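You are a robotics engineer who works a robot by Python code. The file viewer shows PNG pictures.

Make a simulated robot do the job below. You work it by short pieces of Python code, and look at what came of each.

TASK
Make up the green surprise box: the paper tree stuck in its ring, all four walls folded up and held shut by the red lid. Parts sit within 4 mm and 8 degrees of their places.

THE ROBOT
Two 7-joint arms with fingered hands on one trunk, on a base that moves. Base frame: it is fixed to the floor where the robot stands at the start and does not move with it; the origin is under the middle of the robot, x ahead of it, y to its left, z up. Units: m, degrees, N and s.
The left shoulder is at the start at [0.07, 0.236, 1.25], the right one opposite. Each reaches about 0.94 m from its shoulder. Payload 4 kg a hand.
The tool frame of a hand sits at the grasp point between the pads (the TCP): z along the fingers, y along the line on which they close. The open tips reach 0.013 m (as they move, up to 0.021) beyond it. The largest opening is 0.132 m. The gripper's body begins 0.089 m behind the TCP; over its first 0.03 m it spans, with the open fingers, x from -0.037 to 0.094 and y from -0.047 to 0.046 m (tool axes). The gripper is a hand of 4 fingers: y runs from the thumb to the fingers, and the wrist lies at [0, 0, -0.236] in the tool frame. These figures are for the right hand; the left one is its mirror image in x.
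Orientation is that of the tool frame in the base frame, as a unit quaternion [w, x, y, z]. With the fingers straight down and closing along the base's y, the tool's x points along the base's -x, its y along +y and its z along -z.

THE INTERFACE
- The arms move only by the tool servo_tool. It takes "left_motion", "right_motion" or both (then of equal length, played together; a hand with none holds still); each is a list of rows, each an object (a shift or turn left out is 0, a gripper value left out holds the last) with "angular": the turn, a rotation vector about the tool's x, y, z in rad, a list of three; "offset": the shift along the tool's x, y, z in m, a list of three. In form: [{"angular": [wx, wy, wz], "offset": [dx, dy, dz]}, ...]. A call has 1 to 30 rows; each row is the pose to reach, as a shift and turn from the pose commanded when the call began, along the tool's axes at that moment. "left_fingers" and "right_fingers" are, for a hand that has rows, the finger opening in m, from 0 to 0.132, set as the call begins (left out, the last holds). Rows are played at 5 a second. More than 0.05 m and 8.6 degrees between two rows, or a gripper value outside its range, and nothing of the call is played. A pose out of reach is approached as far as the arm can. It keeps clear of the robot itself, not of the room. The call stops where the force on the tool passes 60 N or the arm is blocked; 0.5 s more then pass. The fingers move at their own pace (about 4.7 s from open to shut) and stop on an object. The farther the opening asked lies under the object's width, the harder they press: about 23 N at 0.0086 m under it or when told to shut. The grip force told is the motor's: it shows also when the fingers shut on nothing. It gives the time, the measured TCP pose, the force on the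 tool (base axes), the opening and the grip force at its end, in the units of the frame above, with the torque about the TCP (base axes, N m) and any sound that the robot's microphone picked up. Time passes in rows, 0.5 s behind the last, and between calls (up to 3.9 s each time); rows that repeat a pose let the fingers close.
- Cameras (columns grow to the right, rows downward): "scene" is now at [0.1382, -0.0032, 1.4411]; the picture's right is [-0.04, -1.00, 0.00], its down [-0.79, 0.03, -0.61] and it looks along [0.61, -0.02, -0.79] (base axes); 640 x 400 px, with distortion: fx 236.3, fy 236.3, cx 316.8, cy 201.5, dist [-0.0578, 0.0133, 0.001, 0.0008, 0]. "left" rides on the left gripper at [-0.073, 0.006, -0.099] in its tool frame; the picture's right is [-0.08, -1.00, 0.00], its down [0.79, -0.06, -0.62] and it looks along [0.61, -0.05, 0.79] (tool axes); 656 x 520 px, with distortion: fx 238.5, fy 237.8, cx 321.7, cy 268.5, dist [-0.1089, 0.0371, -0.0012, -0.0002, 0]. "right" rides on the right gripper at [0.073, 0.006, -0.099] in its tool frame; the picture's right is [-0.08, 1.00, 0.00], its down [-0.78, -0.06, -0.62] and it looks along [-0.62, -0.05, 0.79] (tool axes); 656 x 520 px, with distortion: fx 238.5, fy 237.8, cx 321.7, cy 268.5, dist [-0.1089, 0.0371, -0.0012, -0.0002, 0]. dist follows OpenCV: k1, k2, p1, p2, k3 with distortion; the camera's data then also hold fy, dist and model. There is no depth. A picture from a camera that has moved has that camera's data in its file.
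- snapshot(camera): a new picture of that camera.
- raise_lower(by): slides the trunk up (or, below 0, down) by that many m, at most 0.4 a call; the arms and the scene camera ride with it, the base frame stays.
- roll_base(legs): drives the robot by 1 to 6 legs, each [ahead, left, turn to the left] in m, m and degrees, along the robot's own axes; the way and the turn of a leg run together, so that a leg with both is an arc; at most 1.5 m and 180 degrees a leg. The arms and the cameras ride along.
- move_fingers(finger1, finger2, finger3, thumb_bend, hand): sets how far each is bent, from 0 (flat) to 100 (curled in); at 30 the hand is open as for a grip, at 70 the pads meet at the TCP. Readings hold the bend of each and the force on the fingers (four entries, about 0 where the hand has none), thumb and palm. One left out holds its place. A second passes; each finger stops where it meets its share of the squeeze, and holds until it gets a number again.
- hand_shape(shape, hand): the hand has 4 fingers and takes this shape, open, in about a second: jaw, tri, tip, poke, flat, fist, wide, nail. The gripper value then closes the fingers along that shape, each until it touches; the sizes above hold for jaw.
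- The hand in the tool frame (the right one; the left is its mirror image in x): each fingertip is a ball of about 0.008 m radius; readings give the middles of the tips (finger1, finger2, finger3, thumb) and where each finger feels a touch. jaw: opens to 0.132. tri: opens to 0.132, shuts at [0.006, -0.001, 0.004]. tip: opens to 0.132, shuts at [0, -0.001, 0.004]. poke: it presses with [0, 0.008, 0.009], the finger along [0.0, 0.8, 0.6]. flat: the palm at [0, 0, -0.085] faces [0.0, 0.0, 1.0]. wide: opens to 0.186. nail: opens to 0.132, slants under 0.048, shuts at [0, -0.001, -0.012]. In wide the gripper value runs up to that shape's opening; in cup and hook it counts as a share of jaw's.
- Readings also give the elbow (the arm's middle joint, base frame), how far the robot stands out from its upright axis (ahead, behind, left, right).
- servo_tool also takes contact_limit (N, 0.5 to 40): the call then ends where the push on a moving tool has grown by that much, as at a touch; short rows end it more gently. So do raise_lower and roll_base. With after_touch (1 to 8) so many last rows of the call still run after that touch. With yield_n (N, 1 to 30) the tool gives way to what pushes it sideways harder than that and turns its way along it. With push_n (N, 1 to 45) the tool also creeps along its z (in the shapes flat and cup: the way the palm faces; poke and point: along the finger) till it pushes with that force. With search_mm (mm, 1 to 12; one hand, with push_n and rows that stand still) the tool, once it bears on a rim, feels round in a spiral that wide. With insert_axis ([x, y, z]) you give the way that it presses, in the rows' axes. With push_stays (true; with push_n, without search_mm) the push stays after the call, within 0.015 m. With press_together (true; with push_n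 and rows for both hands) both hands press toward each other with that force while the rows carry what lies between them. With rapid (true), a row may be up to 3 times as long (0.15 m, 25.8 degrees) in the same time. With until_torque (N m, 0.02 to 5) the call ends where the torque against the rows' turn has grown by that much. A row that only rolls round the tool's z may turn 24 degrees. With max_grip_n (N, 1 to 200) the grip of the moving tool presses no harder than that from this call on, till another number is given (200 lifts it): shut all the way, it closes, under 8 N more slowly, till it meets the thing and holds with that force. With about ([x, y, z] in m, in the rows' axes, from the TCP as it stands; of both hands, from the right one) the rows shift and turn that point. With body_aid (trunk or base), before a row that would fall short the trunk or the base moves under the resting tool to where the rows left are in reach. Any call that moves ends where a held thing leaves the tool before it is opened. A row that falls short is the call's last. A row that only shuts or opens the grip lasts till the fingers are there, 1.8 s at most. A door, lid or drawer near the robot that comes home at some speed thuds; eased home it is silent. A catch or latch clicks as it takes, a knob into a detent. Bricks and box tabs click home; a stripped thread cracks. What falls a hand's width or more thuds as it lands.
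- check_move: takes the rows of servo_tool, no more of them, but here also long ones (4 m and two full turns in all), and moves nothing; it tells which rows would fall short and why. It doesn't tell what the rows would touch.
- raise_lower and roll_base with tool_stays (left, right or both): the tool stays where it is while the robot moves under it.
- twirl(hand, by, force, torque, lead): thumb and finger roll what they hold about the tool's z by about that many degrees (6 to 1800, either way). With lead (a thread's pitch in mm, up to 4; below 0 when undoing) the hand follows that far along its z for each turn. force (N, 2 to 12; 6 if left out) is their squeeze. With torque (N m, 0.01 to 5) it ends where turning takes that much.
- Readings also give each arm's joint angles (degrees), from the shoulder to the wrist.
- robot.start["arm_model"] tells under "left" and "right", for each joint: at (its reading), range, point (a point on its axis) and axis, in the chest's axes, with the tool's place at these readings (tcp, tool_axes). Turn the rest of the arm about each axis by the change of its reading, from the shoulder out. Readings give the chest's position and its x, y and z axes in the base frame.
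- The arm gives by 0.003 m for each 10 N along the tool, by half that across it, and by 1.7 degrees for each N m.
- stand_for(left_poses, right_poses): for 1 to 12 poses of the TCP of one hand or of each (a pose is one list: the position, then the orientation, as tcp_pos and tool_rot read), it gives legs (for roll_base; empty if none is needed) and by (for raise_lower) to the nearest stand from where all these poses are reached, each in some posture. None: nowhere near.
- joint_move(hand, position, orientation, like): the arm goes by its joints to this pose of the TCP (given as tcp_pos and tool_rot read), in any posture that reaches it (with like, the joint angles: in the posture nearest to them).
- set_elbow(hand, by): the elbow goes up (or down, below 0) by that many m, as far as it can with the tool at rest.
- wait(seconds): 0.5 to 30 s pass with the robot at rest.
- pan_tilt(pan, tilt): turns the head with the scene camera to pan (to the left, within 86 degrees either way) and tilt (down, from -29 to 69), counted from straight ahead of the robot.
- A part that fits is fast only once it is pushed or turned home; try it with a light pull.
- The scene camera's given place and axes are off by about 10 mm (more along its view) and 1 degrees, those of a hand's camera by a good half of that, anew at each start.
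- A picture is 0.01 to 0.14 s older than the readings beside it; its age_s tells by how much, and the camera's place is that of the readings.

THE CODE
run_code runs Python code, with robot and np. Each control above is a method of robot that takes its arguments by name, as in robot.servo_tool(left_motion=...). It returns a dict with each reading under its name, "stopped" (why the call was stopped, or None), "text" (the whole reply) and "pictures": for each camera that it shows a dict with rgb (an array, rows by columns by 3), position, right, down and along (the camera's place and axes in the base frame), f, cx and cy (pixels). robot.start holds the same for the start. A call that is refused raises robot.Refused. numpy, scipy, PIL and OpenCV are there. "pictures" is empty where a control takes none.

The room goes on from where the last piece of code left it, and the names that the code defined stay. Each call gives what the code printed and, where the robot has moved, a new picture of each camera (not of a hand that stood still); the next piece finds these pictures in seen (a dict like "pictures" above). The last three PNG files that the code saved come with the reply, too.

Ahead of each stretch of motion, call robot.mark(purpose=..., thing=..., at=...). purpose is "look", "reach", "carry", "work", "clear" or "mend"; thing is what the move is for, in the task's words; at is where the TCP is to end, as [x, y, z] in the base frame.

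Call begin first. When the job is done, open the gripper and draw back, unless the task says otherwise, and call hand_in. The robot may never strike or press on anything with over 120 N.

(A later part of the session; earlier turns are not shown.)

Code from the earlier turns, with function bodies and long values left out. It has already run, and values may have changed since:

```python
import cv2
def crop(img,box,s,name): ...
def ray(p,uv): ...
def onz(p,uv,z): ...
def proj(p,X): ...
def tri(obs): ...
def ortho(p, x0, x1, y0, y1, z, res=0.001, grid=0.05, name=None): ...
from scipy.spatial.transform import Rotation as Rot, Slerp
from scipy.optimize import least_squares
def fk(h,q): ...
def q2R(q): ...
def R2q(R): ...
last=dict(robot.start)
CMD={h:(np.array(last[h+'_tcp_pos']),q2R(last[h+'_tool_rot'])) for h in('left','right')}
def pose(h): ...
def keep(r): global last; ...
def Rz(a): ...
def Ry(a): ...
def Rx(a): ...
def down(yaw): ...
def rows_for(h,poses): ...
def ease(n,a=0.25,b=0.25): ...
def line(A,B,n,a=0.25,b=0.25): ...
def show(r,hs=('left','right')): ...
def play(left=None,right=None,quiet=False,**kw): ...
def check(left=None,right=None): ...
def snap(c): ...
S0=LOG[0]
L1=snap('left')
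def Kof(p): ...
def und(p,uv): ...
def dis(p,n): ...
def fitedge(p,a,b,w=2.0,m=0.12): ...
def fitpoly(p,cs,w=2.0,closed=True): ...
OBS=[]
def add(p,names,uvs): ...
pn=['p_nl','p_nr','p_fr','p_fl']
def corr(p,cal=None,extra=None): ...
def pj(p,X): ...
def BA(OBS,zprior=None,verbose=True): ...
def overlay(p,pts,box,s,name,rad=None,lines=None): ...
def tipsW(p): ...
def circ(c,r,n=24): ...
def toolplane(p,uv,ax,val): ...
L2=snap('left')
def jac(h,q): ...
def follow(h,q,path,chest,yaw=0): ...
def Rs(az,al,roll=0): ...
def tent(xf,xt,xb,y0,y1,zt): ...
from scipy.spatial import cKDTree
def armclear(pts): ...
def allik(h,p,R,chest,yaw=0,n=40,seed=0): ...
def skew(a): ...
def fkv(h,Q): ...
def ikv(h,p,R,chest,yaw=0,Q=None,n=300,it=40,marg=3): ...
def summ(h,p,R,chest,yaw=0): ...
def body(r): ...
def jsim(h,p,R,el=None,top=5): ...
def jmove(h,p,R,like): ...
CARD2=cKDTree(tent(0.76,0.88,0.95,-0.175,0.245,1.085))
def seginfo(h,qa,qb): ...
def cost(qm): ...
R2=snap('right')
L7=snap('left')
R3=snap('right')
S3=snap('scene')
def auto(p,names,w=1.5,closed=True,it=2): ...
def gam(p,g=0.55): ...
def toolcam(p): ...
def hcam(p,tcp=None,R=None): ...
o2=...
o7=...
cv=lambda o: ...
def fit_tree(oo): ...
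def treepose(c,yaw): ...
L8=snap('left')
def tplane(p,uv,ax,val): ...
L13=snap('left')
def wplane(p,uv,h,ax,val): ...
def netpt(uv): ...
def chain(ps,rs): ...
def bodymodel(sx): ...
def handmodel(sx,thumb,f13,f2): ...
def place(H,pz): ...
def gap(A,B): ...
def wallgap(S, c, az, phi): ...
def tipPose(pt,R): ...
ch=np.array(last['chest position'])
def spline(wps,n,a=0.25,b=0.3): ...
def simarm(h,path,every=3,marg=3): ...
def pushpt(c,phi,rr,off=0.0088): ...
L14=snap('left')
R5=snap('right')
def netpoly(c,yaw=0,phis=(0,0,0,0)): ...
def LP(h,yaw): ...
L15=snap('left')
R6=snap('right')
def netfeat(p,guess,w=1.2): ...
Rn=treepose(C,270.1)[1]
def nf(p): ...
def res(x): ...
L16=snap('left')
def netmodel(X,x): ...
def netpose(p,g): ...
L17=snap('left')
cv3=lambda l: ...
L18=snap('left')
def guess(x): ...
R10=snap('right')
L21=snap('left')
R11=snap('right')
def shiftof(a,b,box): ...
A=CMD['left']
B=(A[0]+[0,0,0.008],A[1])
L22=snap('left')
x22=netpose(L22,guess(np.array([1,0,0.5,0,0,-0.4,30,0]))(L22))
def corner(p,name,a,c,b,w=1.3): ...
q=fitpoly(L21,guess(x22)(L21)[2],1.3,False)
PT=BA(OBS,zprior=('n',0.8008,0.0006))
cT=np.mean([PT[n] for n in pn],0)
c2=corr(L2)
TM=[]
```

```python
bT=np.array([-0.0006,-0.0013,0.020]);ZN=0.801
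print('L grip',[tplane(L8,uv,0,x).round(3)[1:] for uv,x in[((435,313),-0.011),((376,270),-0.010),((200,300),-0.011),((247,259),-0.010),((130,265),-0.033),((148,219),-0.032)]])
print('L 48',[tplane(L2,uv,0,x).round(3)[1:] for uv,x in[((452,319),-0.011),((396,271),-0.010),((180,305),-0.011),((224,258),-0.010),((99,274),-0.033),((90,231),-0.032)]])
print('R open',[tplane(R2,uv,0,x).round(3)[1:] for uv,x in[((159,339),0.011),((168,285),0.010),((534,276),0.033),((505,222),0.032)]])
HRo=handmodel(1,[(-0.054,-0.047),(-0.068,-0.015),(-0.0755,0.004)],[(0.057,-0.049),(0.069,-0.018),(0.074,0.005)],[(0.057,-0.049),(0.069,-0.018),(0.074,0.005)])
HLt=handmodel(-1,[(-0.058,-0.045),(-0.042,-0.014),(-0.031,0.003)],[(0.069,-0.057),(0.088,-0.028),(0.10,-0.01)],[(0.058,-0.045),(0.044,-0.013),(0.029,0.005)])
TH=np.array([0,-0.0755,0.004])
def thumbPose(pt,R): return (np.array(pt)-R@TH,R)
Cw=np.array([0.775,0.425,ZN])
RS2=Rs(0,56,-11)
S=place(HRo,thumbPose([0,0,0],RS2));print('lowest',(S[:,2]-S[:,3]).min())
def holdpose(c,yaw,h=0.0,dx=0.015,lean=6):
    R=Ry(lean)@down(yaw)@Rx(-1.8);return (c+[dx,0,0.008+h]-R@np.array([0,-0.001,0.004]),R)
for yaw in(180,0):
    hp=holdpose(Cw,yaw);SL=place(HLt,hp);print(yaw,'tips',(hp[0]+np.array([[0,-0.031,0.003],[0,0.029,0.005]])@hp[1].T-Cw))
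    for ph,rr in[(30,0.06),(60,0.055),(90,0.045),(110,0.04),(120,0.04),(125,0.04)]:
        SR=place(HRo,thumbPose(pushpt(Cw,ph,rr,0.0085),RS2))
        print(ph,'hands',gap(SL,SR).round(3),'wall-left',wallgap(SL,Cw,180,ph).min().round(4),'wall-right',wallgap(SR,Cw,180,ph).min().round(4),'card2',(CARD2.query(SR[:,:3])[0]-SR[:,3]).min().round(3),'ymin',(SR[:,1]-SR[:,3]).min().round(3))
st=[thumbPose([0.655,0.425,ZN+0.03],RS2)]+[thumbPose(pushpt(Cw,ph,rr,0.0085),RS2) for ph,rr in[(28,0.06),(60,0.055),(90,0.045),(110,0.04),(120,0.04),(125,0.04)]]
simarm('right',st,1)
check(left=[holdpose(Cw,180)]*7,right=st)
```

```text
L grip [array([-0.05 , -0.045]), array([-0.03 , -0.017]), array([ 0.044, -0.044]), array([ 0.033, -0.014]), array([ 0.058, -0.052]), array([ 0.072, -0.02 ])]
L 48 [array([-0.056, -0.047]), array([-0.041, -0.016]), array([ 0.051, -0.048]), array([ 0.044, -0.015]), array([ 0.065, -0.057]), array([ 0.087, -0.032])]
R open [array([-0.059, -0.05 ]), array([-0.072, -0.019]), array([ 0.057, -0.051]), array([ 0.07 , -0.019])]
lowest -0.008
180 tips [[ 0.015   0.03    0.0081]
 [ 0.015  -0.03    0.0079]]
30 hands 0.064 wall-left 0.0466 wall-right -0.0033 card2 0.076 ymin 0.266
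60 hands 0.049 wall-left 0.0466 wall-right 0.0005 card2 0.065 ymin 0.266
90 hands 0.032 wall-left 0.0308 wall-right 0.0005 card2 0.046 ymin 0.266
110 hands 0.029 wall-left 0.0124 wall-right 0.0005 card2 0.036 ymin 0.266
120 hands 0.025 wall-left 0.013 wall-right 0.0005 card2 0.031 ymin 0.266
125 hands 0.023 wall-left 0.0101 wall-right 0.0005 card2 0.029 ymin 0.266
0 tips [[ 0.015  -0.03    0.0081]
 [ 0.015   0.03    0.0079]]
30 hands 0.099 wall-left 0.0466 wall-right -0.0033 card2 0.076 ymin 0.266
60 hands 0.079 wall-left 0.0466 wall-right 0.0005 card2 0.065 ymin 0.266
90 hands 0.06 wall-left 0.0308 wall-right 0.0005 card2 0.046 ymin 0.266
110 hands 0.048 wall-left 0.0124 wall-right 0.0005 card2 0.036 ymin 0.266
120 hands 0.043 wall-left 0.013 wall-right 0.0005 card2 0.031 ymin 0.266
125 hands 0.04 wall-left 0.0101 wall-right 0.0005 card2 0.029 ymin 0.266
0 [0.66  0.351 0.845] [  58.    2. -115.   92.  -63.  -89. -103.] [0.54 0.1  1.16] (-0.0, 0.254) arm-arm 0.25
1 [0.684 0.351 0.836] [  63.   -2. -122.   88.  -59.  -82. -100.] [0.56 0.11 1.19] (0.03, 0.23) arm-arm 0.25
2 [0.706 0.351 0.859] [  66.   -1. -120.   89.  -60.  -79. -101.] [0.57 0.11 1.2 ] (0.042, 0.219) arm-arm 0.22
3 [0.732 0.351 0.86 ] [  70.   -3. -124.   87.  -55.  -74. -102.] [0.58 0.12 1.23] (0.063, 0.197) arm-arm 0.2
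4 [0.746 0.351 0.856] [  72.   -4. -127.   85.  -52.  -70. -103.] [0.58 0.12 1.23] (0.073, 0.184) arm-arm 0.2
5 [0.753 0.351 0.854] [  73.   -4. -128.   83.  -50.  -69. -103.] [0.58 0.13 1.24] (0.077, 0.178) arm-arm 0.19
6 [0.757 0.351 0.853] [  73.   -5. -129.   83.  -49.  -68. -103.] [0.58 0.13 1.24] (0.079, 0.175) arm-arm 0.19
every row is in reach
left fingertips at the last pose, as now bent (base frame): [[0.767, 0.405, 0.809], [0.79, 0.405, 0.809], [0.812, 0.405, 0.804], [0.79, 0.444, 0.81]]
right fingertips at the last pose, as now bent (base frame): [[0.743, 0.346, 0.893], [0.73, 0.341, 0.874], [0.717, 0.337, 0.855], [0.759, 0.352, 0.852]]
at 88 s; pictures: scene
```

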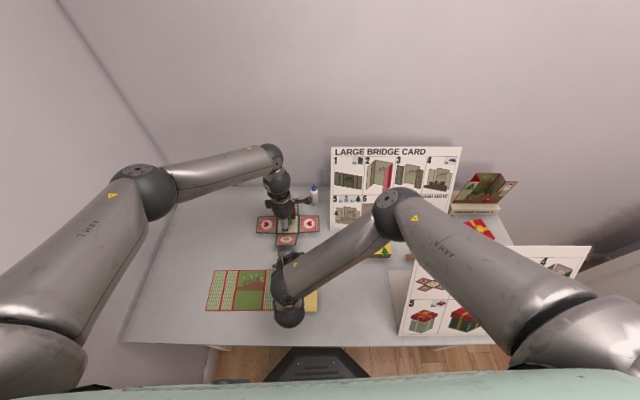

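```python
print('now',armclear(fkv('right',last['right_joint angles'])[2][0]+ch))
print(tri([(corr(S3),(412.5,246.5)),(corr(S0),(278,158)),(corr(R2),(60.5,231)),(corr(R3),(281,340))]))
HRo=handmodel(1,[(-0.059,-0.05),(-0.072,-0.019),(-0.0755,0.004)],[(0.057,-0.051),(0.070,-0.019),(0.074,0.005)],[(0.057,-0.051),(0.070,-0.019),(0.074,0.005)])
HLt=handmodel(-1,[(-0.055,-0.047),(-0.039,-0.016),(-0.031,0.003)],[(0.065,-0.057),(0.087,-0.032),(0.103,-0.012)],[(0.050,-0.047),(0.042,-0.015),(0.029,0.005)])
Cw=np.array([0.785,0.46,ZN])
for az,al in[(0,54),(4,54),(0,50)]:
    RS2=Rs(az,al,-11);print(az,al)
    st=[thumbPose([0.655,0.46,ZN+0.028],RS2)]+[thumbPose(pushpt(Cw,ph,rr,0.0085),RS2) for ph,rr in[(24,0.062),(60,0.055),(90,0.045),(125,0.04)]]+[thumbPose([0.655,0.46,ZN+0.012],RS2)]
    simarm('right',st,1)
RS2=Rs(2,52,-11)
st=[thumbPose([0.655,0.46,ZN+0.028],RS2)]+[thumbPose(pushpt(Cw,ph,rr,0.0085),RS2) for ph,rr in[(24,0.062),(60,0.055),(90,0.045),(125,0.04)]]
check(left=[holdpose(Cw,180)]*5,right=st)
print(gap(place(HLt,holdpose(Cw,180)),place(HRo,st[-1])))
```

```text
now (0.058, 0.261)
(array([0.5565, 0.0749, 1.0633]), [0.0055, 0.0034, 0.0015, 0.0033])
0 54
0 [0.66  0.386 0.843] [  57.   -3. -113.   86.  -63.  -86. -105.] [0.54 0.12 1.16] (0.011, 0.263) arm-arm 0.25
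1 [0.691 0.386 0.832] [  63.   -6. -121.   82.  -57.  -77. -103.] [0.55 0.14 1.19] (0.048, 0.237) arm-arm 0.24
2 [0.716 0.386 0.858] [  66.   -5. -118.   83.  -59.  -74. -104.] [0.57 0.13 1.21] (0.06, 0.225) arm-arm 0.2
3 [0.743 0.386 0.86 ] [  70.   -6. -121.   81.  -54.  -69. -106.] [0.57 0.14 1.22] (0.078, 0.205) arm-arm 0.19
4 [0.767 0.386 0.853] [  72.   -8. -125.   76.  -48.  -64. -109.] [0.57 0.15 1.23] (0.09, 0.184) arm-arm 0.18
5 [0.66  0.386 0.827] [  58.   -6. -118.   83.  -62.  -82. -101.] [0.54 0.14 1.17] (0.027, 0.26) arm-arm 0.26
4 54
0 [0.665 0.386 0.843] [  63.   -4. -120.   89.  -59.  -80. -104.] [0.56 0.13 1.19] (0.039, 0.257) arm-arm 0.24
1 [0.696 0.386 0.832] [  68.   -8. -127.   84.  -52.  -73. -104.] [0.57 0.15 1.21] (0.068, 0.228) arm-arm 0.23
2 [0.722 0.386 0.858] [  71.   -6. -125.   86.  -53.  -70. -105.] [0.58 0.14 1.23] (0.082, 0.216) arm-arm 0.2
3 [0.748 0.386 0.86 ] [  74.   -7. -128.   83.  -48.  -65. -106.] [0.58 0.14 1.25] (0.096, 0.195) arm-arm 0.18
4 [0.772 0.386 0.853] [  76.   -9. -131.   79.  -43.  -60. -109.] [0.58 0.15 1.25] (0.104, 0.174) arm-arm 0.17
5 [0.665 0.386 0.827] [  64.   -7. -125.   86.  -57.  -78. -101.] [0.56 0.14 1.19] (0.051, 0.251) arm-arm 0.26
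0 50
0 [0.661 0.386 0.843] [  57.   -2. -110.   87.  -65.  -82. -106.] [0.54 0.12 1.16] (0.011, 0.261) arm-arm 0.24
1 [0.692 0.386 0.832] [  64.   -5. -118.   83.  -57.  -73. -106.] [0.56 0.13 1.19] (0.047, 0.233) arm-arm 0.23
2 [0.717 0.386 0.858] [  67.   -4. -115.   84.  -59.  -71. -107.] [0.57 0.13 1.21] (0.059, 0.221) arm-arm 0.2
3 [0.744 0.386 0.86 ] [  70.   -4. -118.   81.  -54.  -66. -109.] [0.57 0.13 1.23] (0.076, 0.201) arm-arm 0.18
4 [0.768 0.386 0.852] [  71.   -6. -121.   77.  -48.  -61. -113.] [0.58 0.14 1.23] (0.086, 0.18) arm-arm 0.17
5 [0.661 0.386 0.827] [  59.   -4. -116.   85.  -62.  -78. -103.] [0.55 0.13 1.17] (0.026, 0.256) arm-arm 0.26
every row is in reach
left fingertips at the last pose, as now bent (base frame): [[0.776, 0.44, 0.809], [0.799, 0.44, 0.808], [0.822, 0.44, 0.804], [0.799, 0.479, 0.81]]
right fingertips at the last pose, as now bent (base frame): [[0.759, 0.381, 0.893], [0.745, 0.376, 0.875], [0.731, 0.371, 0.858], [0.773, 0.388, 0.851]]
0.019032426925021984
at 88 s; pictures: scene
```

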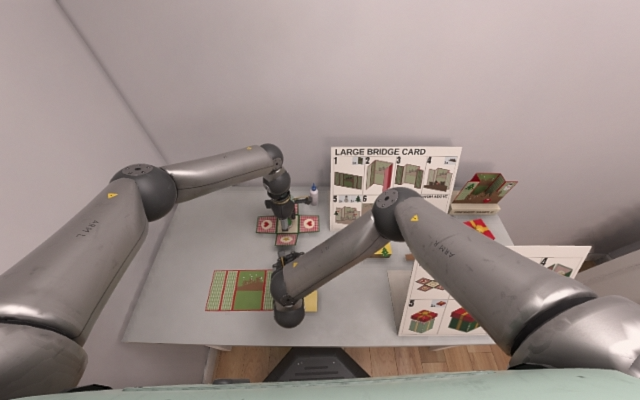

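```python
CARD1=cKDTree(tent(0.405,0.548,0.60,-0.35,0.077,1.07));CARD2=cKDTree(tent(0.76,0.90,0.95,-0.175,0.245,1.07))
Cw=np.array([0.785,0.455,ZN]);RS2=Rs(7,55,-11)
S=place(HRo,thumbPose([0,0,0],RS2));print('lowest',(S[:,2]-S[:,3]).min())
rdy=thumbPose([0.652,Cw[1],ZN+0.022],RS2)
A=CMD['left'];E=treepose(Cw+[-0.0008,0,0.0003],270.7);print(A[0],E[0])
ss=ease(10,0.3,0.4)
pL=line(A,(E[0]+[0,0,0.007],E[1]),9,0.3,0.4)+[(E[0]+[0,0,z],E[1]) for z in(0.004,0.0015,0)]
pR=line(CMD['right'],rdy,12)
simarm('right',pR,6)
robot.mark(purpose='carry',thing='box net with the tree',at=E[0].tolist())
r=play(left=pL,right=pR)
robot.mark(purpose='reach',thing='first wall of the box',at=rdy[0].tolist())
r=keep(robot.hand_shape(shape='jaw',hand='right'));show(r,['right'])
def elb(): print('right arm clear of cards',armclear(fkv('right',last['right_joint angles'])[2][0]+ch))
elb()
L23=snap('left');R13=snap('right')
```

```text
lowest -0.008
[0.7862 0.3998 0.828 ] [0.7842 0.4558 0.8213]
0 [0.645 0.4   0.82 ] [  65.   -8. -130.   88.  -49.  -78. -100.] [0.56 0.15 1.2 ] (0.061, 0.266) arm-arm 0.27
6 [0.658 0.389 0.83 ] [  66.   -7. -129.   90.  -52.  -78. -101.] [0.56 0.14 1.2 ] (0.06, 0.258) arm-arm 0.26
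11 [0.666 0.382 0.837] [  67.   -6. -128.   90.  -54.  -78. -102.] [0.56 0.14 1.21] (0.06, 0.252) arm-arm 0.25
t 91.0 stopped: None
left pos [0.7851, 0.4555, 0.8217] rot [0.03, 0.7, 0.713, 0.016] F [-0.9, 0.4, 0.0] T [0.02, 0.02, -0.03] open 0.0311 grip 3.6
   ff [0.0, 3.5, 0.0, 0.0, 3.4, 0.0] tips [[-0.023, 0.0183, 0.0073], [-0.0005, 0.0183, 0.0048], [0.0229, 0.0181, 0.0072], [0.0003, -0.0209, 0.002]] q [71.6, 20.4, -99.9, 64.6, -64.4, -10.7, 134.5] elbow [0.5751, 0.6411, 1.2459]
right pos [0.6664, 0.3819, 0.8381] rot [0.017, 0.876, 0.14, 0.461] F [0.4, -0.5, 0.5] T [0.02, 0.01, -0.02] open 0.0 grip 0.0
   ff [0.0, 0.0, 0.0, 0.0, 0.0, 0.0] tips [[0.0227, 0.0115, -0.0333], [-0.0001, 0.0111, -0.0327], [-0.0227, 0.0108, -0.0329], [0.0001, -0.0009, 0.0038]] q [67.1, -5.6, -127.5, 91.0, -54.4, -78.3, -102.1] elbow [0.5615, 0.1363, 1.209]
  > left_touch: [-, [-0.0006, 0.013, 0.0047], -, [0.0003, -0.0132, 0.0049]]
  > left joints allow a turn about the tool's z of: [330.0, -50.0]
  > right joints allow a turn about the tool's z of: [360.0, -70.0]
t 91.9 stopped: None
right pos [0.6664, 0.3819, 0.8381] rot [0.017, 0.876, 0.14, 0.461] F [-0.4, 0.5, -0.2] T [-0.01, -0.02, -0.01] open 0.1307 grip 0.1
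   ff [0.1, 0.1, 0.1, 0.0, 0.0, 0.0] tips [[0.0222, 0.0714, 0.0062], [0.0002, 0.0721, 0.0061], [-0.0221, 0.0723, 0.0067], [0.0004, -0.0721, 0.0057]] q [67.2, -5.6, -127.5, 91.0, -54.4, -78.3, -102.1] elbow [0.5615, 0.1363, 1.209]
  > left_touch: [-, [-0.0021, 0.012, 0.0054], -, [0.0002, -0.0144, 0.0049]]
right arm clear of cards (0.059, 0.252)
at 92 s; pictures: scene, right, left
```

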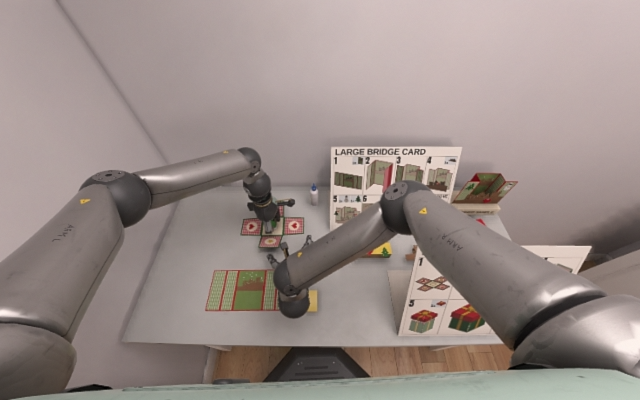

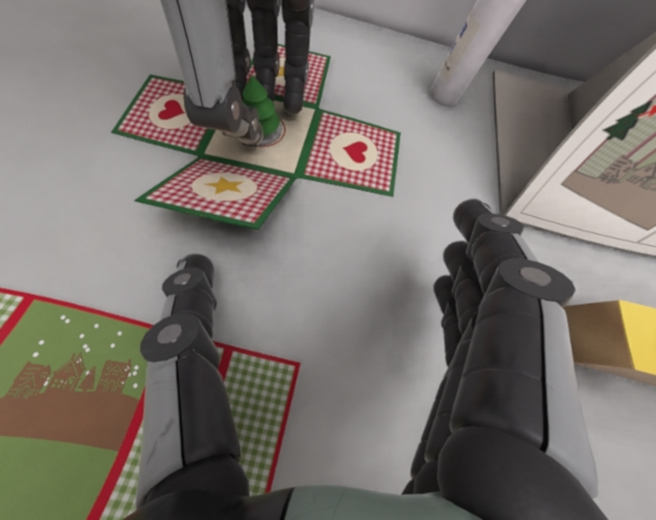

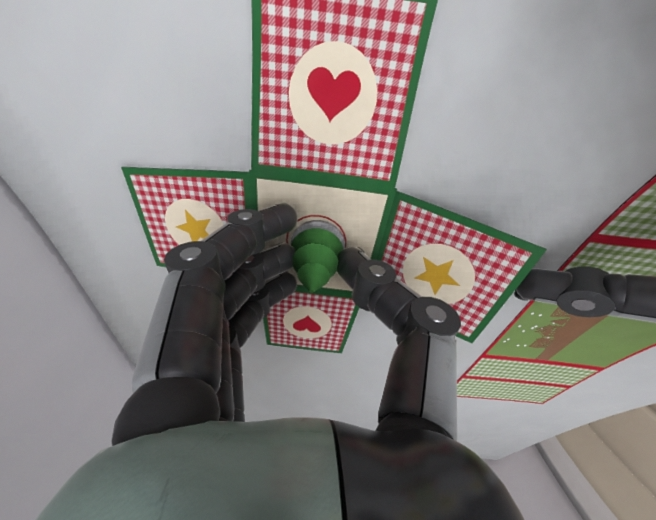

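```python
hp=holdpose(Cw,180)
robot.mark(purpose='reach',thing='floor of the box',at=hp[0].tolist())
A=CMD['left']
r=play(left=[A]*2+[(A[0]+[0,0,z],A[1]) for z in(0.0005,0.0012,0.002)],left_fingers=0.044);print(last['left_bend'],last['left_shape'],last['right_fingertips'])
L24=snap('left')
```

```text
t 94.2 stopped: None
left pos [0.7843, 0.4568, 0.8236] rot [0.03, 0.7, 0.713, 0.016] F [-0.1, 0.3, -0.5] T [-0.03, 0.02, -0.03] open 0.0447 grip 0.0
   ff [0.0, 0.0, 0.0, 0.0, 0.0, 0.0] tips [[-0.0231, 0.1003, -0.0091], [-0.0002, 0.0302, 0.0051], [0.0234, 0.1028, -0.0127], [0.0001, -0.0316, 0.0031]] q [71.7, 20.6, -99.7, 65.1, -64.7, -10.9, 134.7] elbow [0.5738, 0.6434, 1.2475]
  > left joints allow a turn about the tool's z of: [330.0, -50.0]
[2.0, 57.0, 0.0, 56.0] tip [[0.023, 0.0741, 0.0051], [0.0001, 0.0751, 0.0049], [-0.0227, 0.0742, 0.0057], [0.0003, -0.0758, 0.0045]]
at 94 s; pictures: scene, left
```

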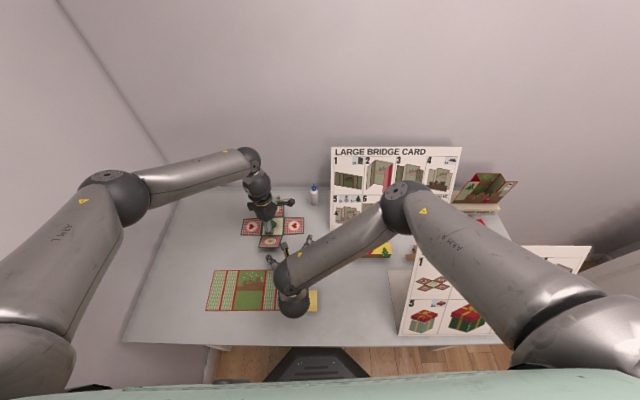

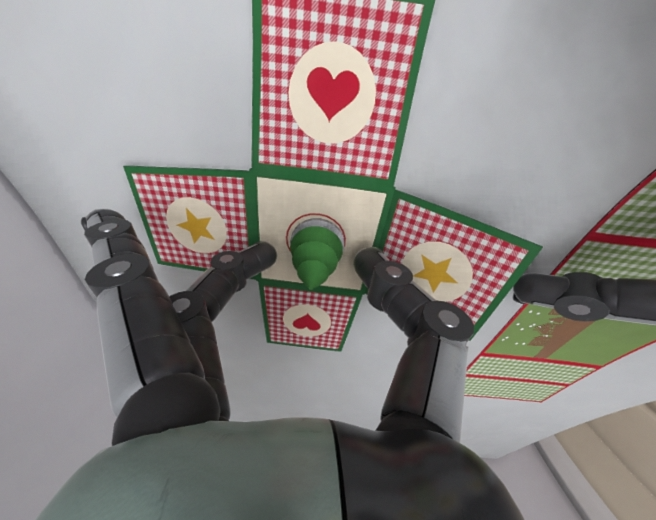

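```python
def treeS(c):
    o=[]
    for h_,r_ in[(0.001,0.017),(0.009,0.0157),(0.015,0.012),(0.0204,0.0126),(0.026,0.0095),(0.032,0.0082),(0.039,0.004),(0.045,0.0005)]: o.append(circ(c+[0,0,h_],r_,30))
    o=np.concatenate(o);return np.c_[o,np.zeros(len(o))]
A=CMD['left'];E=holdpose(Cw,180,0.003)
ss=ease(14,0.2,0.3);rv=Rot.from_matrix(E[1]@A[1].T).as_rotvec()
pL=[(A[0]+(E[0]-A[0])*s**3,Rot.from_rotvec(rv*s).as_matrix()@A[1]) for s in ss]
pR=[CMD['right']]*6+line(CMD['right'],thumbPose(pushpt(Cw,22,0.063,0.0085),RS2),8)
print('tree gap',min(gap(place(HLt,p),treeS(Cw)) for p in pL),'wall',min(wallgap(place(HLt,p),Cw,180,30).min() for p in pL),'hands',min(gap(place(HLt,a),place(HRo,b)) for a,b in zip(pL,pR)),'thumb-wall',min(wallgap(place(HRo,p),Cw,180,30).min() for p in pR))
r=play(left=pL,right=pR);elb()
L25=snap('left');R14=snap('right')
overlay(gam(hcam(L25)),[],(100,20,560,400),2.5,'a.png',lines=netpoly(Cw,0,(30,0,0,0)))
overlay(gam(hcam(R14)),[],(80,20,480,320),3,'b.png',lines=netpoly(Cw,0,(30,0,0,0)));
```

```text
tree gap 0.006903998137725742 wall 0.010743163277612145 hands 0.04740930018553409 thumb-wall 0.005678690729592819
Traceback (most recent call last):
  File "code60", line 10, in <module>
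    r=play(left=pL,right=pR);elb()
  File "code5", line 41, in play
    r=keep(robot.servo_tool(**args,**kw))
           ~~~~~~~~~~~~~~~~^^^^^^^^^^^^^
Refused: row 9 steps farther than a row can; nothing moved
at 94 s; pictures: scene
```

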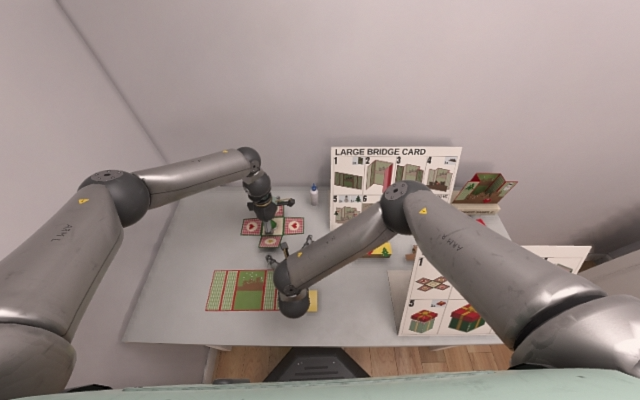

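```python
ss=ease(16,0.2,0.3)
pL=[(A[0]+(E[0]-A[0])*s**3,Rot.from_rotvec(rv*s).as_matrix()@A[1]) for s in ss]
pR=[CMD['right']]*8+line(CMD['right'],thumbPose(pushpt(Cw,22,0.063,0.0085),RS2),8)
r=play(left=pL,right=pR);elb()
L25=snap('left');R14=snap('right')
overlay(gam(hcam(L25)),[],(100,20,560,400),2.5,'a.png',lines=netpoly(Cw,0,(30,0,0,0)))
overlay(gam(hcam(R14)),[],(80,20,480,320),3,'b.png',lines=netpoly(Cw,0,(30,0,0,0)));print(tipsW(L25)-Cw)
```

```text
t 97.8 stopped: None
left pos [0.8002, 0.4524, 0.817] rot [0.017, 0.999, 0.003, -0.05] F [-1.2, 0.1, 3.5] T [0.15, -0.02, 0.04] open 0.0444 grip 0.2
   ff [0.1, 0.1, 0.0, 0.0, 3.9, 0.0] tips [[-0.0231, 0.1003, -0.0091], [-0.0002, 0.0302, 0.0051], [0.0234, 0.1028, -0.0127], [0.0001, -0.0316, 0.0031]] q [79.5, 5.9, -127.3, 44.7, -56.5, 23.4, 47.8] elbow [0.5939, 0.5608, 1.2776]
right pos [0.6967, 0.3826, 0.8311] rot [0.017, 0.876, 0.14, 0.461] F [-0.6, -0.2, -0.3] T [-0.01, 0.04, 0.02] open 0.1322 grip 0.1
   ff [0.0, 0.0, 0.0, 0.0, 0.0, 0.0] tips [[0.023, 0.0741, 0.0051], [0.0001, 0.0751, 0.0049], [-0.0227, 0.0742, 0.0057], [0.0003, -0.0758, 0.0045]] q [71.6, -8.6, -133.2, 87.1, -47.7, -71.3, -102.6] elbow [0.5668, 0.1521, 1.2295]
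  > left_touch: [-, -, -, [0.0055, -0.0347, 0.0133]]
  > left joints allow a turn about the tool's z of: [230.0, -160.0]
  > right joints allow a turn about the tool's z of: [360.0, -90.0]
right arm clear of cards (0.082, 0.224)
[[-0.0061 -0.1026  0.0307]
 [ 0.0147 -0.033   0.012 ]
 [ 0.0405 -0.1048  0.0297]
 [ 0.0147  0.0289  0.0118]]
at 98 s; pictures: scene, right, left, a.png, b.png
```

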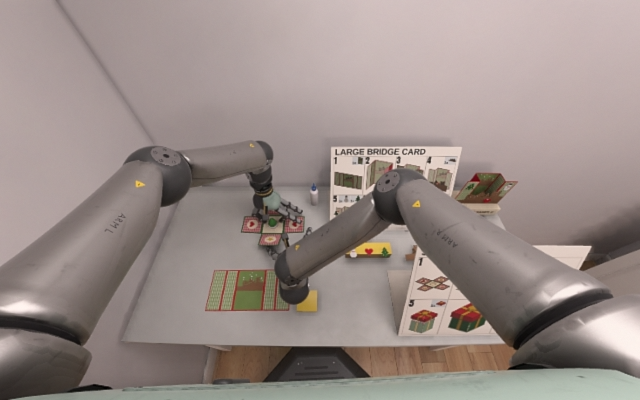

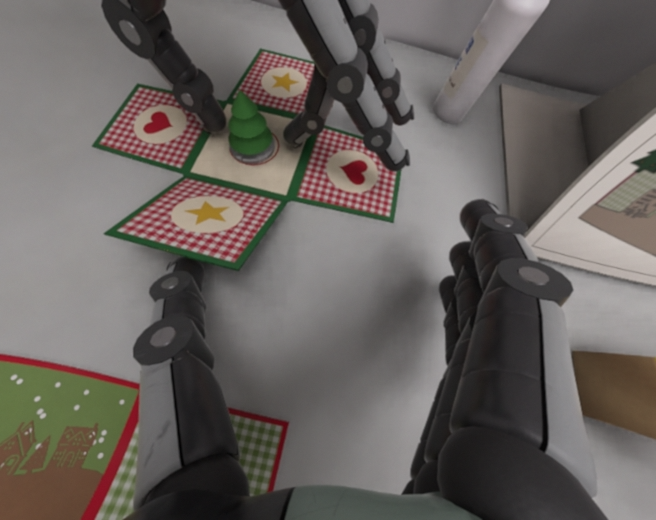

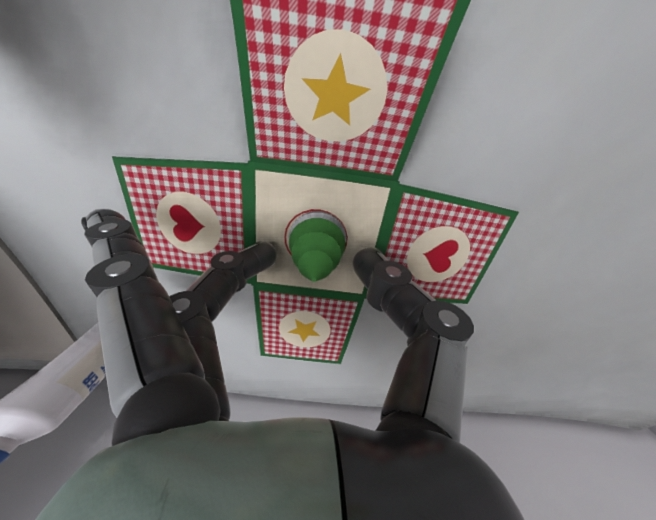

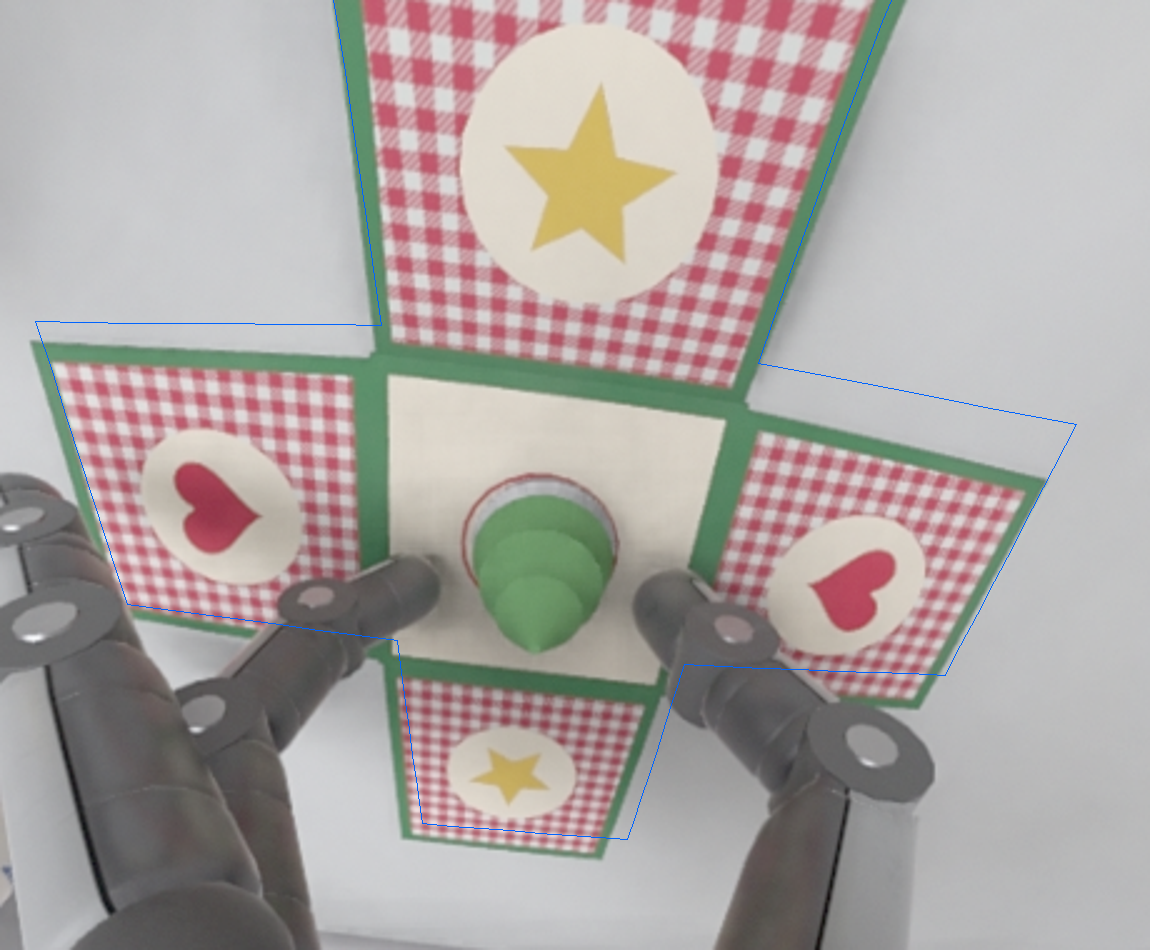

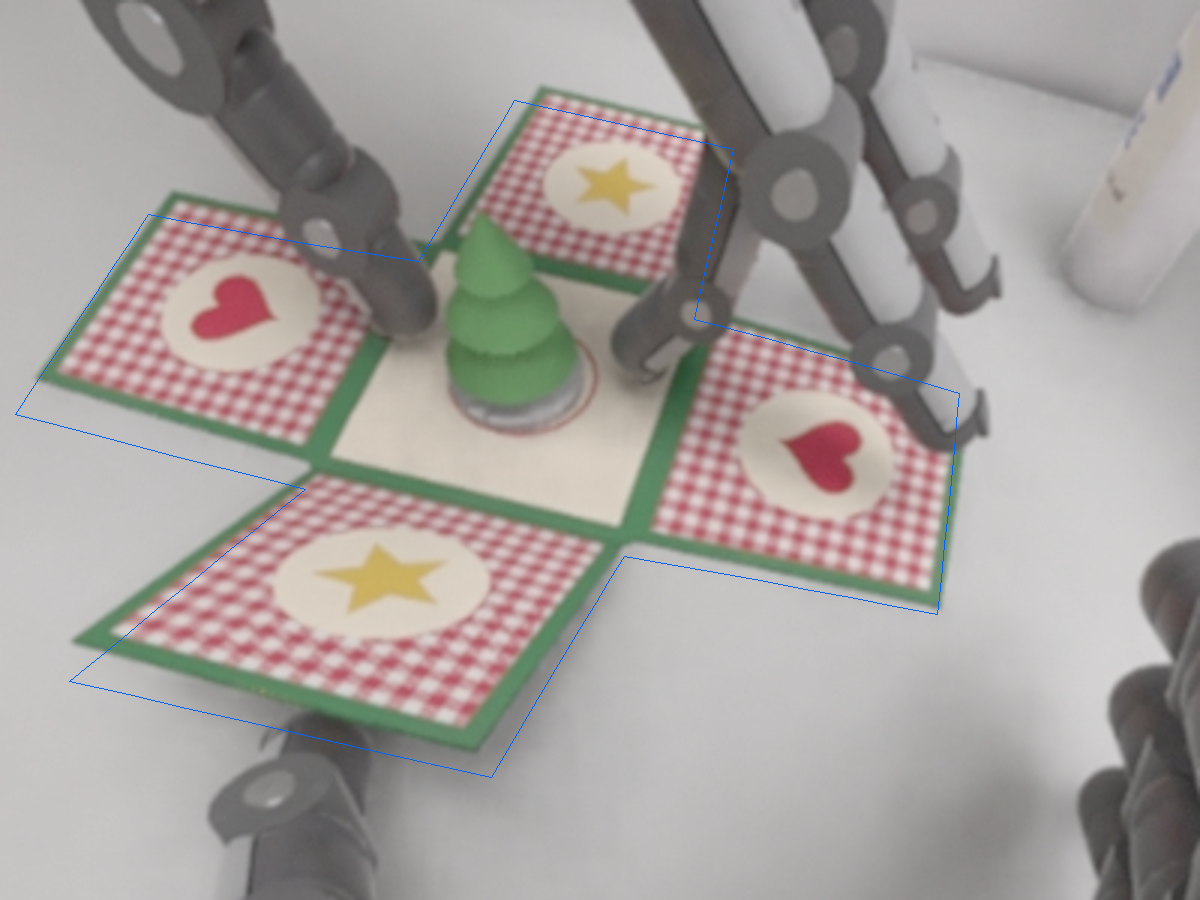

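```python
def wallcorners(x):
    # x: cx,cy,yaw,phi0..3 (near,right,far,left), dz
    return np.array(netpoly(np.array([x[0],x[1],ZN+(x[7] if len(x)>7 else 0)]),x[2],x[3:7]))
def fitnet(obs,x0,sig=(1,1,100,100,100,100,100,1e-4)):
    x0=np.r_[x0,np.zeros(8-len(x0))]
    def res(x):
        W=wallcorners(x);return np.r_[np.concatenate([pj(c,W[k,j])[0]-uv for c,k,j,uv in obs]),(x-x0)/sig]
    so=least_squares(res,x0,x_scale=[0.001,0.001,1,1,1,1,1,0.001]);print('net',so.x,'max px',np.abs(so.fun[:-8]).max().round(1));return so.x
cl=hcam(L25);cr=hcam(R14)
fa=lambda u,v:np.array([u,v])/2.5+[99.5,19.5];fb=lambda u,v:np.array([u,v])/3+[79.5,19.5]
ol=[(cl,1,1,fa(29,339)),(cl,2,1,fa(403,839)),(cl,2,2,fa(603,860)),(cl,3,1,fa(919,710)),(cl,3,2,fa(1048,481))]
orr=[(cr,0,1,fb(71,641)),(cr,0,2,fb(480,753)),(cr,1,1,fb(942,607)),(cr,3,2,fb(35,377)),(cr,3,1,fb(172,191)),(cr,2,2,fb(540,86))]
sg=(1,1,100,100,0.3,0.3,0.3,1e-4)
fitnet(ol,[0.79,0.455,0,30,0,0,0],sg);fitnet(orr,[0.79,0.455,0,30,0,0,0],sg);X=fitnet(ol+orr,[0.79,0.455,0,30,0,0,0],sg)
Cn=np.array([X[0],X[1],ZN]);SL=place(HLt,pose('left'))
def pushpt2(c,yaw,phi,rr,off=0.0085,lat=0.0): return c+Rz(yaw)@(pushpt(np.zeros(3),phi,rr,off)+[0,lat,0])
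for ph in(110,115,120,125,130):print(ph,wallgap(SL,Cn,180+X[2],ph).min().round(4),gap(SL,place(HRo,thumbPose(pushpt2(Cn,X[2],ph,0.042),RS2))).round(4))
print(pose('left')[0]+pose('left')[1]@[0.0055,-0.0347,0.0133]-Cn,pose('right')[0]-CMD['right'][0])
```

```text
net [ 0.7931  0.4525 -2.2653 30.      0.386   0.3445  0.364   0.0001] max px 2.3
net [ 0.7909  0.454  -2.3455 29.156   0.1669  0.1637  0.1585  0.0001] max px 1.9
net [ 0.792   0.4537 -2.5381 28.3688  0.6389  0.4803  0.1454  0.0001] max px 3.2
110 0.0118 0.0239
115 0.0102 0.0219
120 0.0064 0.0203
125 0.0038 0.0188
130 0.0001 0.0177
[0.0121 0.033  0.0011] [-0.0017  0.0006  0.0003]
at 98 s; pictures: none, as the robot has not moved
```

```python
robot.mark(purpose='work',thing='first wall of the box',at=thumbPose(pushpt2(Cn,-2.3,119,0.045),RS2)[0].tolist())
Lc=CMD['left']
r=play(left=[Lc]*4,push_n=7,push_stays=True)
def stroke(c,yaw,p0,p1,n,r0=0.064,r1=0.045,lat=0.0):
    return [thumbPose(pushpt2(c,yaw,p,r0+(r1-r0)*np.clip((p-40)/65,0,1),lat=lat)+[0.001,0,0],RS2) for p in p0+(p1-p0)*ease(n,0.2,0.35)]
pR=stroke(Cn,-2.3,23,119,18,r0=0.067)
r=play(right=pR);show(r,['left'])
L26=snap('left');R15=snap('right')
overlay(gam(hcam(L26)),[],(100,100,560,480),2.5,'a.png',lines=netpoly(Cn,-2.3,(119,0,0,0)))
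overlay(gam(hcam(R15)),[],(80,120,480,420),3,'b.png',lines=netpoly(Cn,-2.3,(119,0,0,0)));
```

```text
t 98.8 stopped: None
left pos [0.8005, 0.4522, 0.8172] rot [0.015, 0.999, 0.004, -0.051] F [-1.9, 1.1, 7.7] T [0.25, 0.0, 0.08] open 0.0432 grip 0.1
   ff [0.1, 0.1, 0.0, 0.0, 7.5, 0.0] tips [[-0.0231, 0.1003, -0.0091], [-0.0002, 0.0302, 0.0051], [0.0234, 0.1028, -0.0127], [0.0, -0.0328, 0.0044]] q [79.4, 5.5, -127.5, 44.1, -56.8, 23.5, 47.8] elbow [0.5949, 0.5561, 1.2715]
  > left_mean force: [-1.43, 0.25, 6.21]
  > left_still pressing with: 7
  > left_touch: [-, -, -, [0.0057, -0.0348, 0.0139]]
  > right_mean force: [0.36, -0.08, 0.22]
  > left joints allow a turn about the tool's z of: [230.0, -160.0]
t 102.9 stopped: None
right pos [0.7814, 0.3847, 0.8596] rot [0.017, 0.876, 0.14, 0.461] F [0.1, -0.6, 0.5] T [0.01, 0.0, 0.0] open 0.1322 grip 0.1
   ff [0.0, 0.2, 0.0, 0.1, 0.1, 0.0] tips [[0.023, 0.0741, 0.0051], [-0.0001, 0.0748, 0.0051], [-0.0227, 0.0742, 0.0057], [0.0003, -0.0758, 0.0045]] q [77.8, -5.7, -132.5, 82.0, -35.1, -61.0, -116.5] elbow [0.584, 0.1356, 1.265]
  > left_still pressing with: 7
  > left_touch: [-, -, -, [0.0061, -0.0349, 0.0149]]
  > right joints allow a turn about the tool's z of: [320.0, -80.0]
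t 102.9 stopped: None
left pos [0.8029, 0.4519, 0.8169] rot [0.015, 0.999, 0.004, -0.051] F [-1.7, -0.2, 7.5] T [0.24, -0.02, 0.04] open 0.0442 grip 0.2
   ff [0.0, 0.0, 0.0, 0.0, 6.8, 0.0] tips [[-0.0231, 0.1003, -0.0091], [-0.0002, 0.0302, 0.0051], [0.0234, 0.1028, -0.0127], [0.0, -0.031, 0.005]] q [79.5, 5.5, -127.5, 44.1, -56.8, 23.6, 47.8] elbow [0.5953, 0.5571, 1.2731]
  > left_still pressing with: 7
  > left_touch: [-, -, -, [0.0061, -0.0349, 0.0149]]
  > right joints allow a turn about the tool's z of: [320.0, -80.0]
at 103 s; pictures: scene, right, a.png, b.png
```

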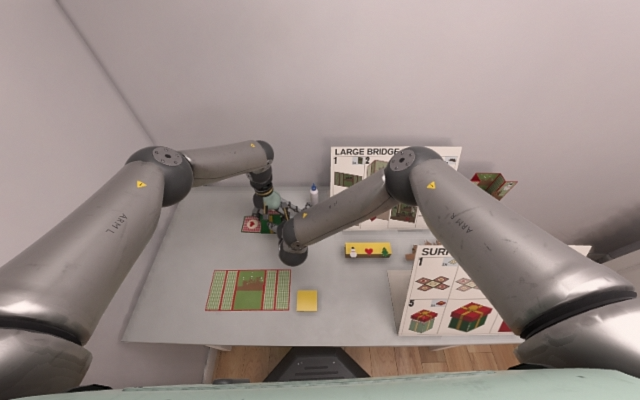

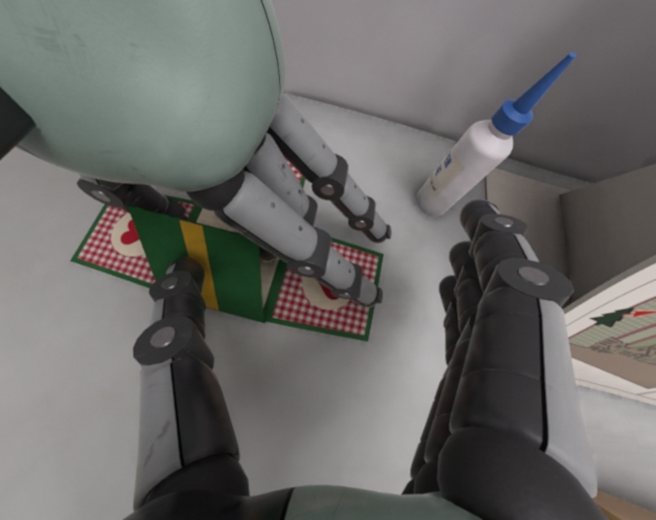

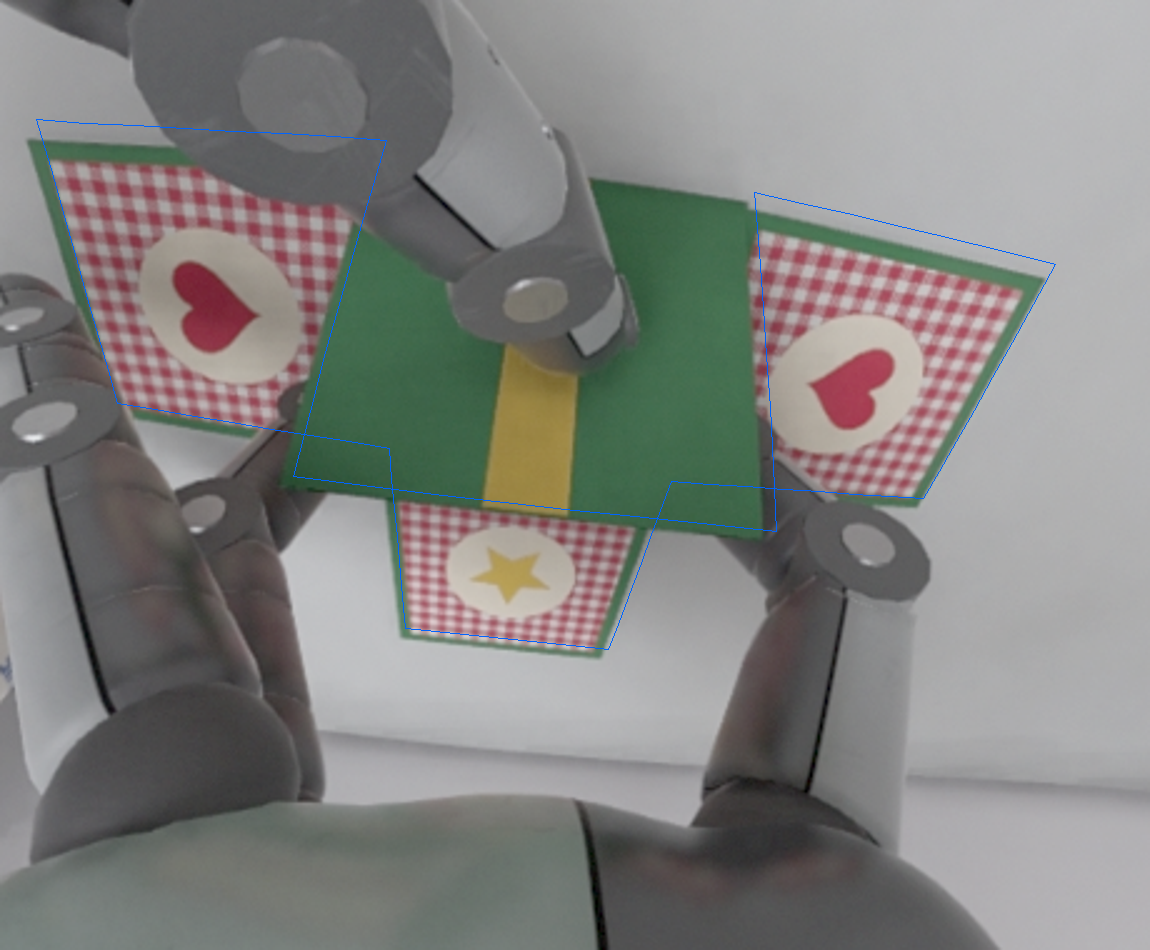

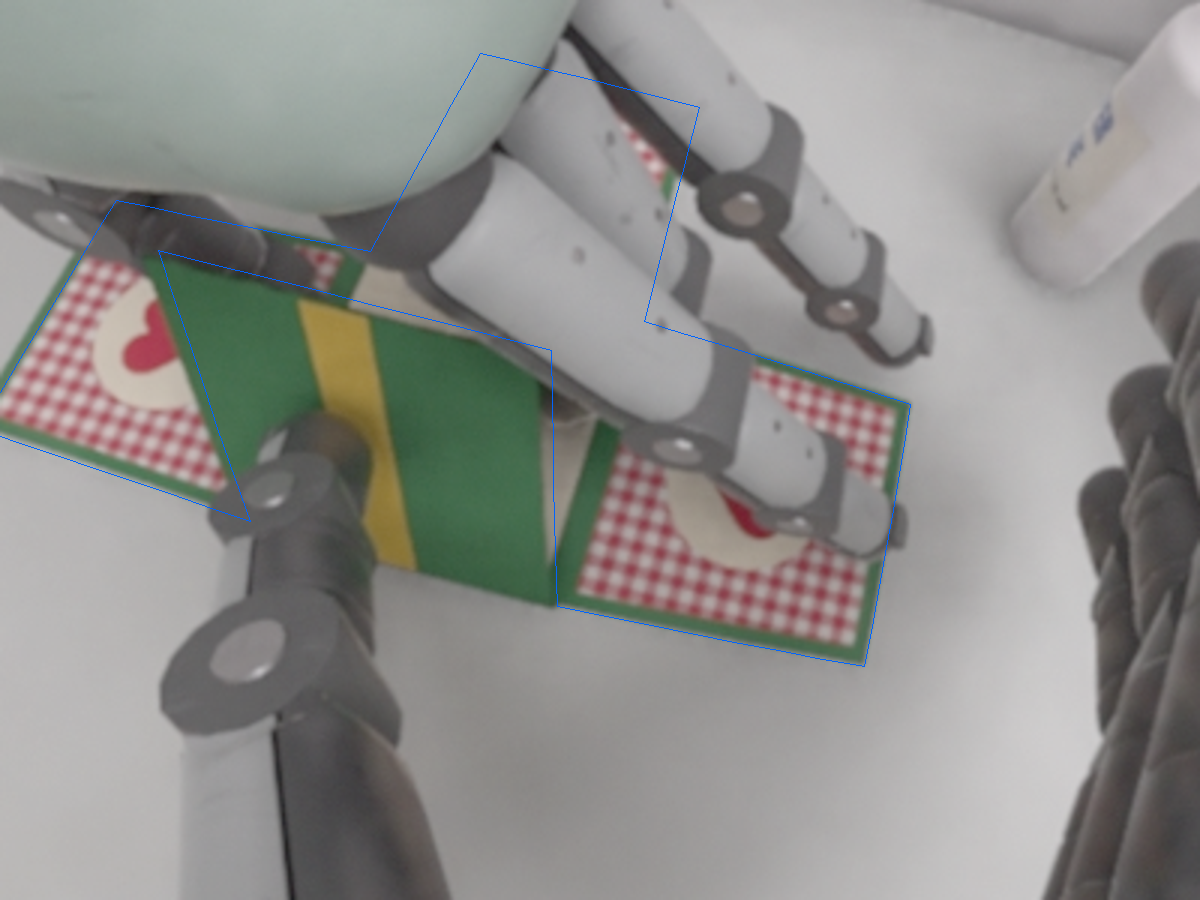

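```python
cl=hcam(L26);fa=lambda u,v:np.array([u,v])/2.5+[99.5,99.5]
X26=fitnet([(cl,1,1,fa(26,139)),(cl,2,1,fa(401,637)),(cl,2,2,fa(602,659)),(cl,3,1,fa(918,507)),(cl,3,2,fa(1045,278)),(cl,0,2,fa(281,487)),(cl,0,1,fa(763,540))],[0.79,0.455,0,119,0,0,0],sg)
pR=line(CMD['right'],thumbPose(pushpt2(Cn,-2.3,72,0.047),RS2),7,0.3,0.3)
r=play(right=pR)
L27=snap('left');R16=snap('right')
overlay(gam(hcam(R16)),[],(60,80,460,380),3,'b.png',lines=[netpoly(Cn,-2.3,(a,0,0,0))[0] for a in(70,80,90)]);
```

```text
net [  0.7953   0.4517  -2.1125 117.2977   0.3626   0.2645   0.2846   0.    ] max px 2.0
t 104.8 stopped: None
right pos [0.744, 0.3832, 0.8583] rot [0.017, 0.876, 0.14, 0.461] F [0.5, 0.5, 0.0] T [-0.02, 0.02, 0.0] open 0.1322 grip 0.0
   ff [0.1, 0.1, 0.0, 0.0, 0.0, 0.0] tips [[0.023, 0.0741, 0.0051], [-0.0001, 0.0748, 0.0051], [-0.0227, 0.0742, 0.0057], [0.0003, -0.0758, 0.0045]] q [75.3, -4.5, -129.7, 86.9, -40.1, -67.2, -114.1] elbow [0.582, 0.1282, 1.2499]
  > left_still pressing with: 7
  > left_touch: [-, -, -, [0.0059, -0.0357, 0.0131]]
  > right joints allow a turn about the tool's z of: [360.0, -90.0]
at 105 s; pictures: scene, right, b.png
```

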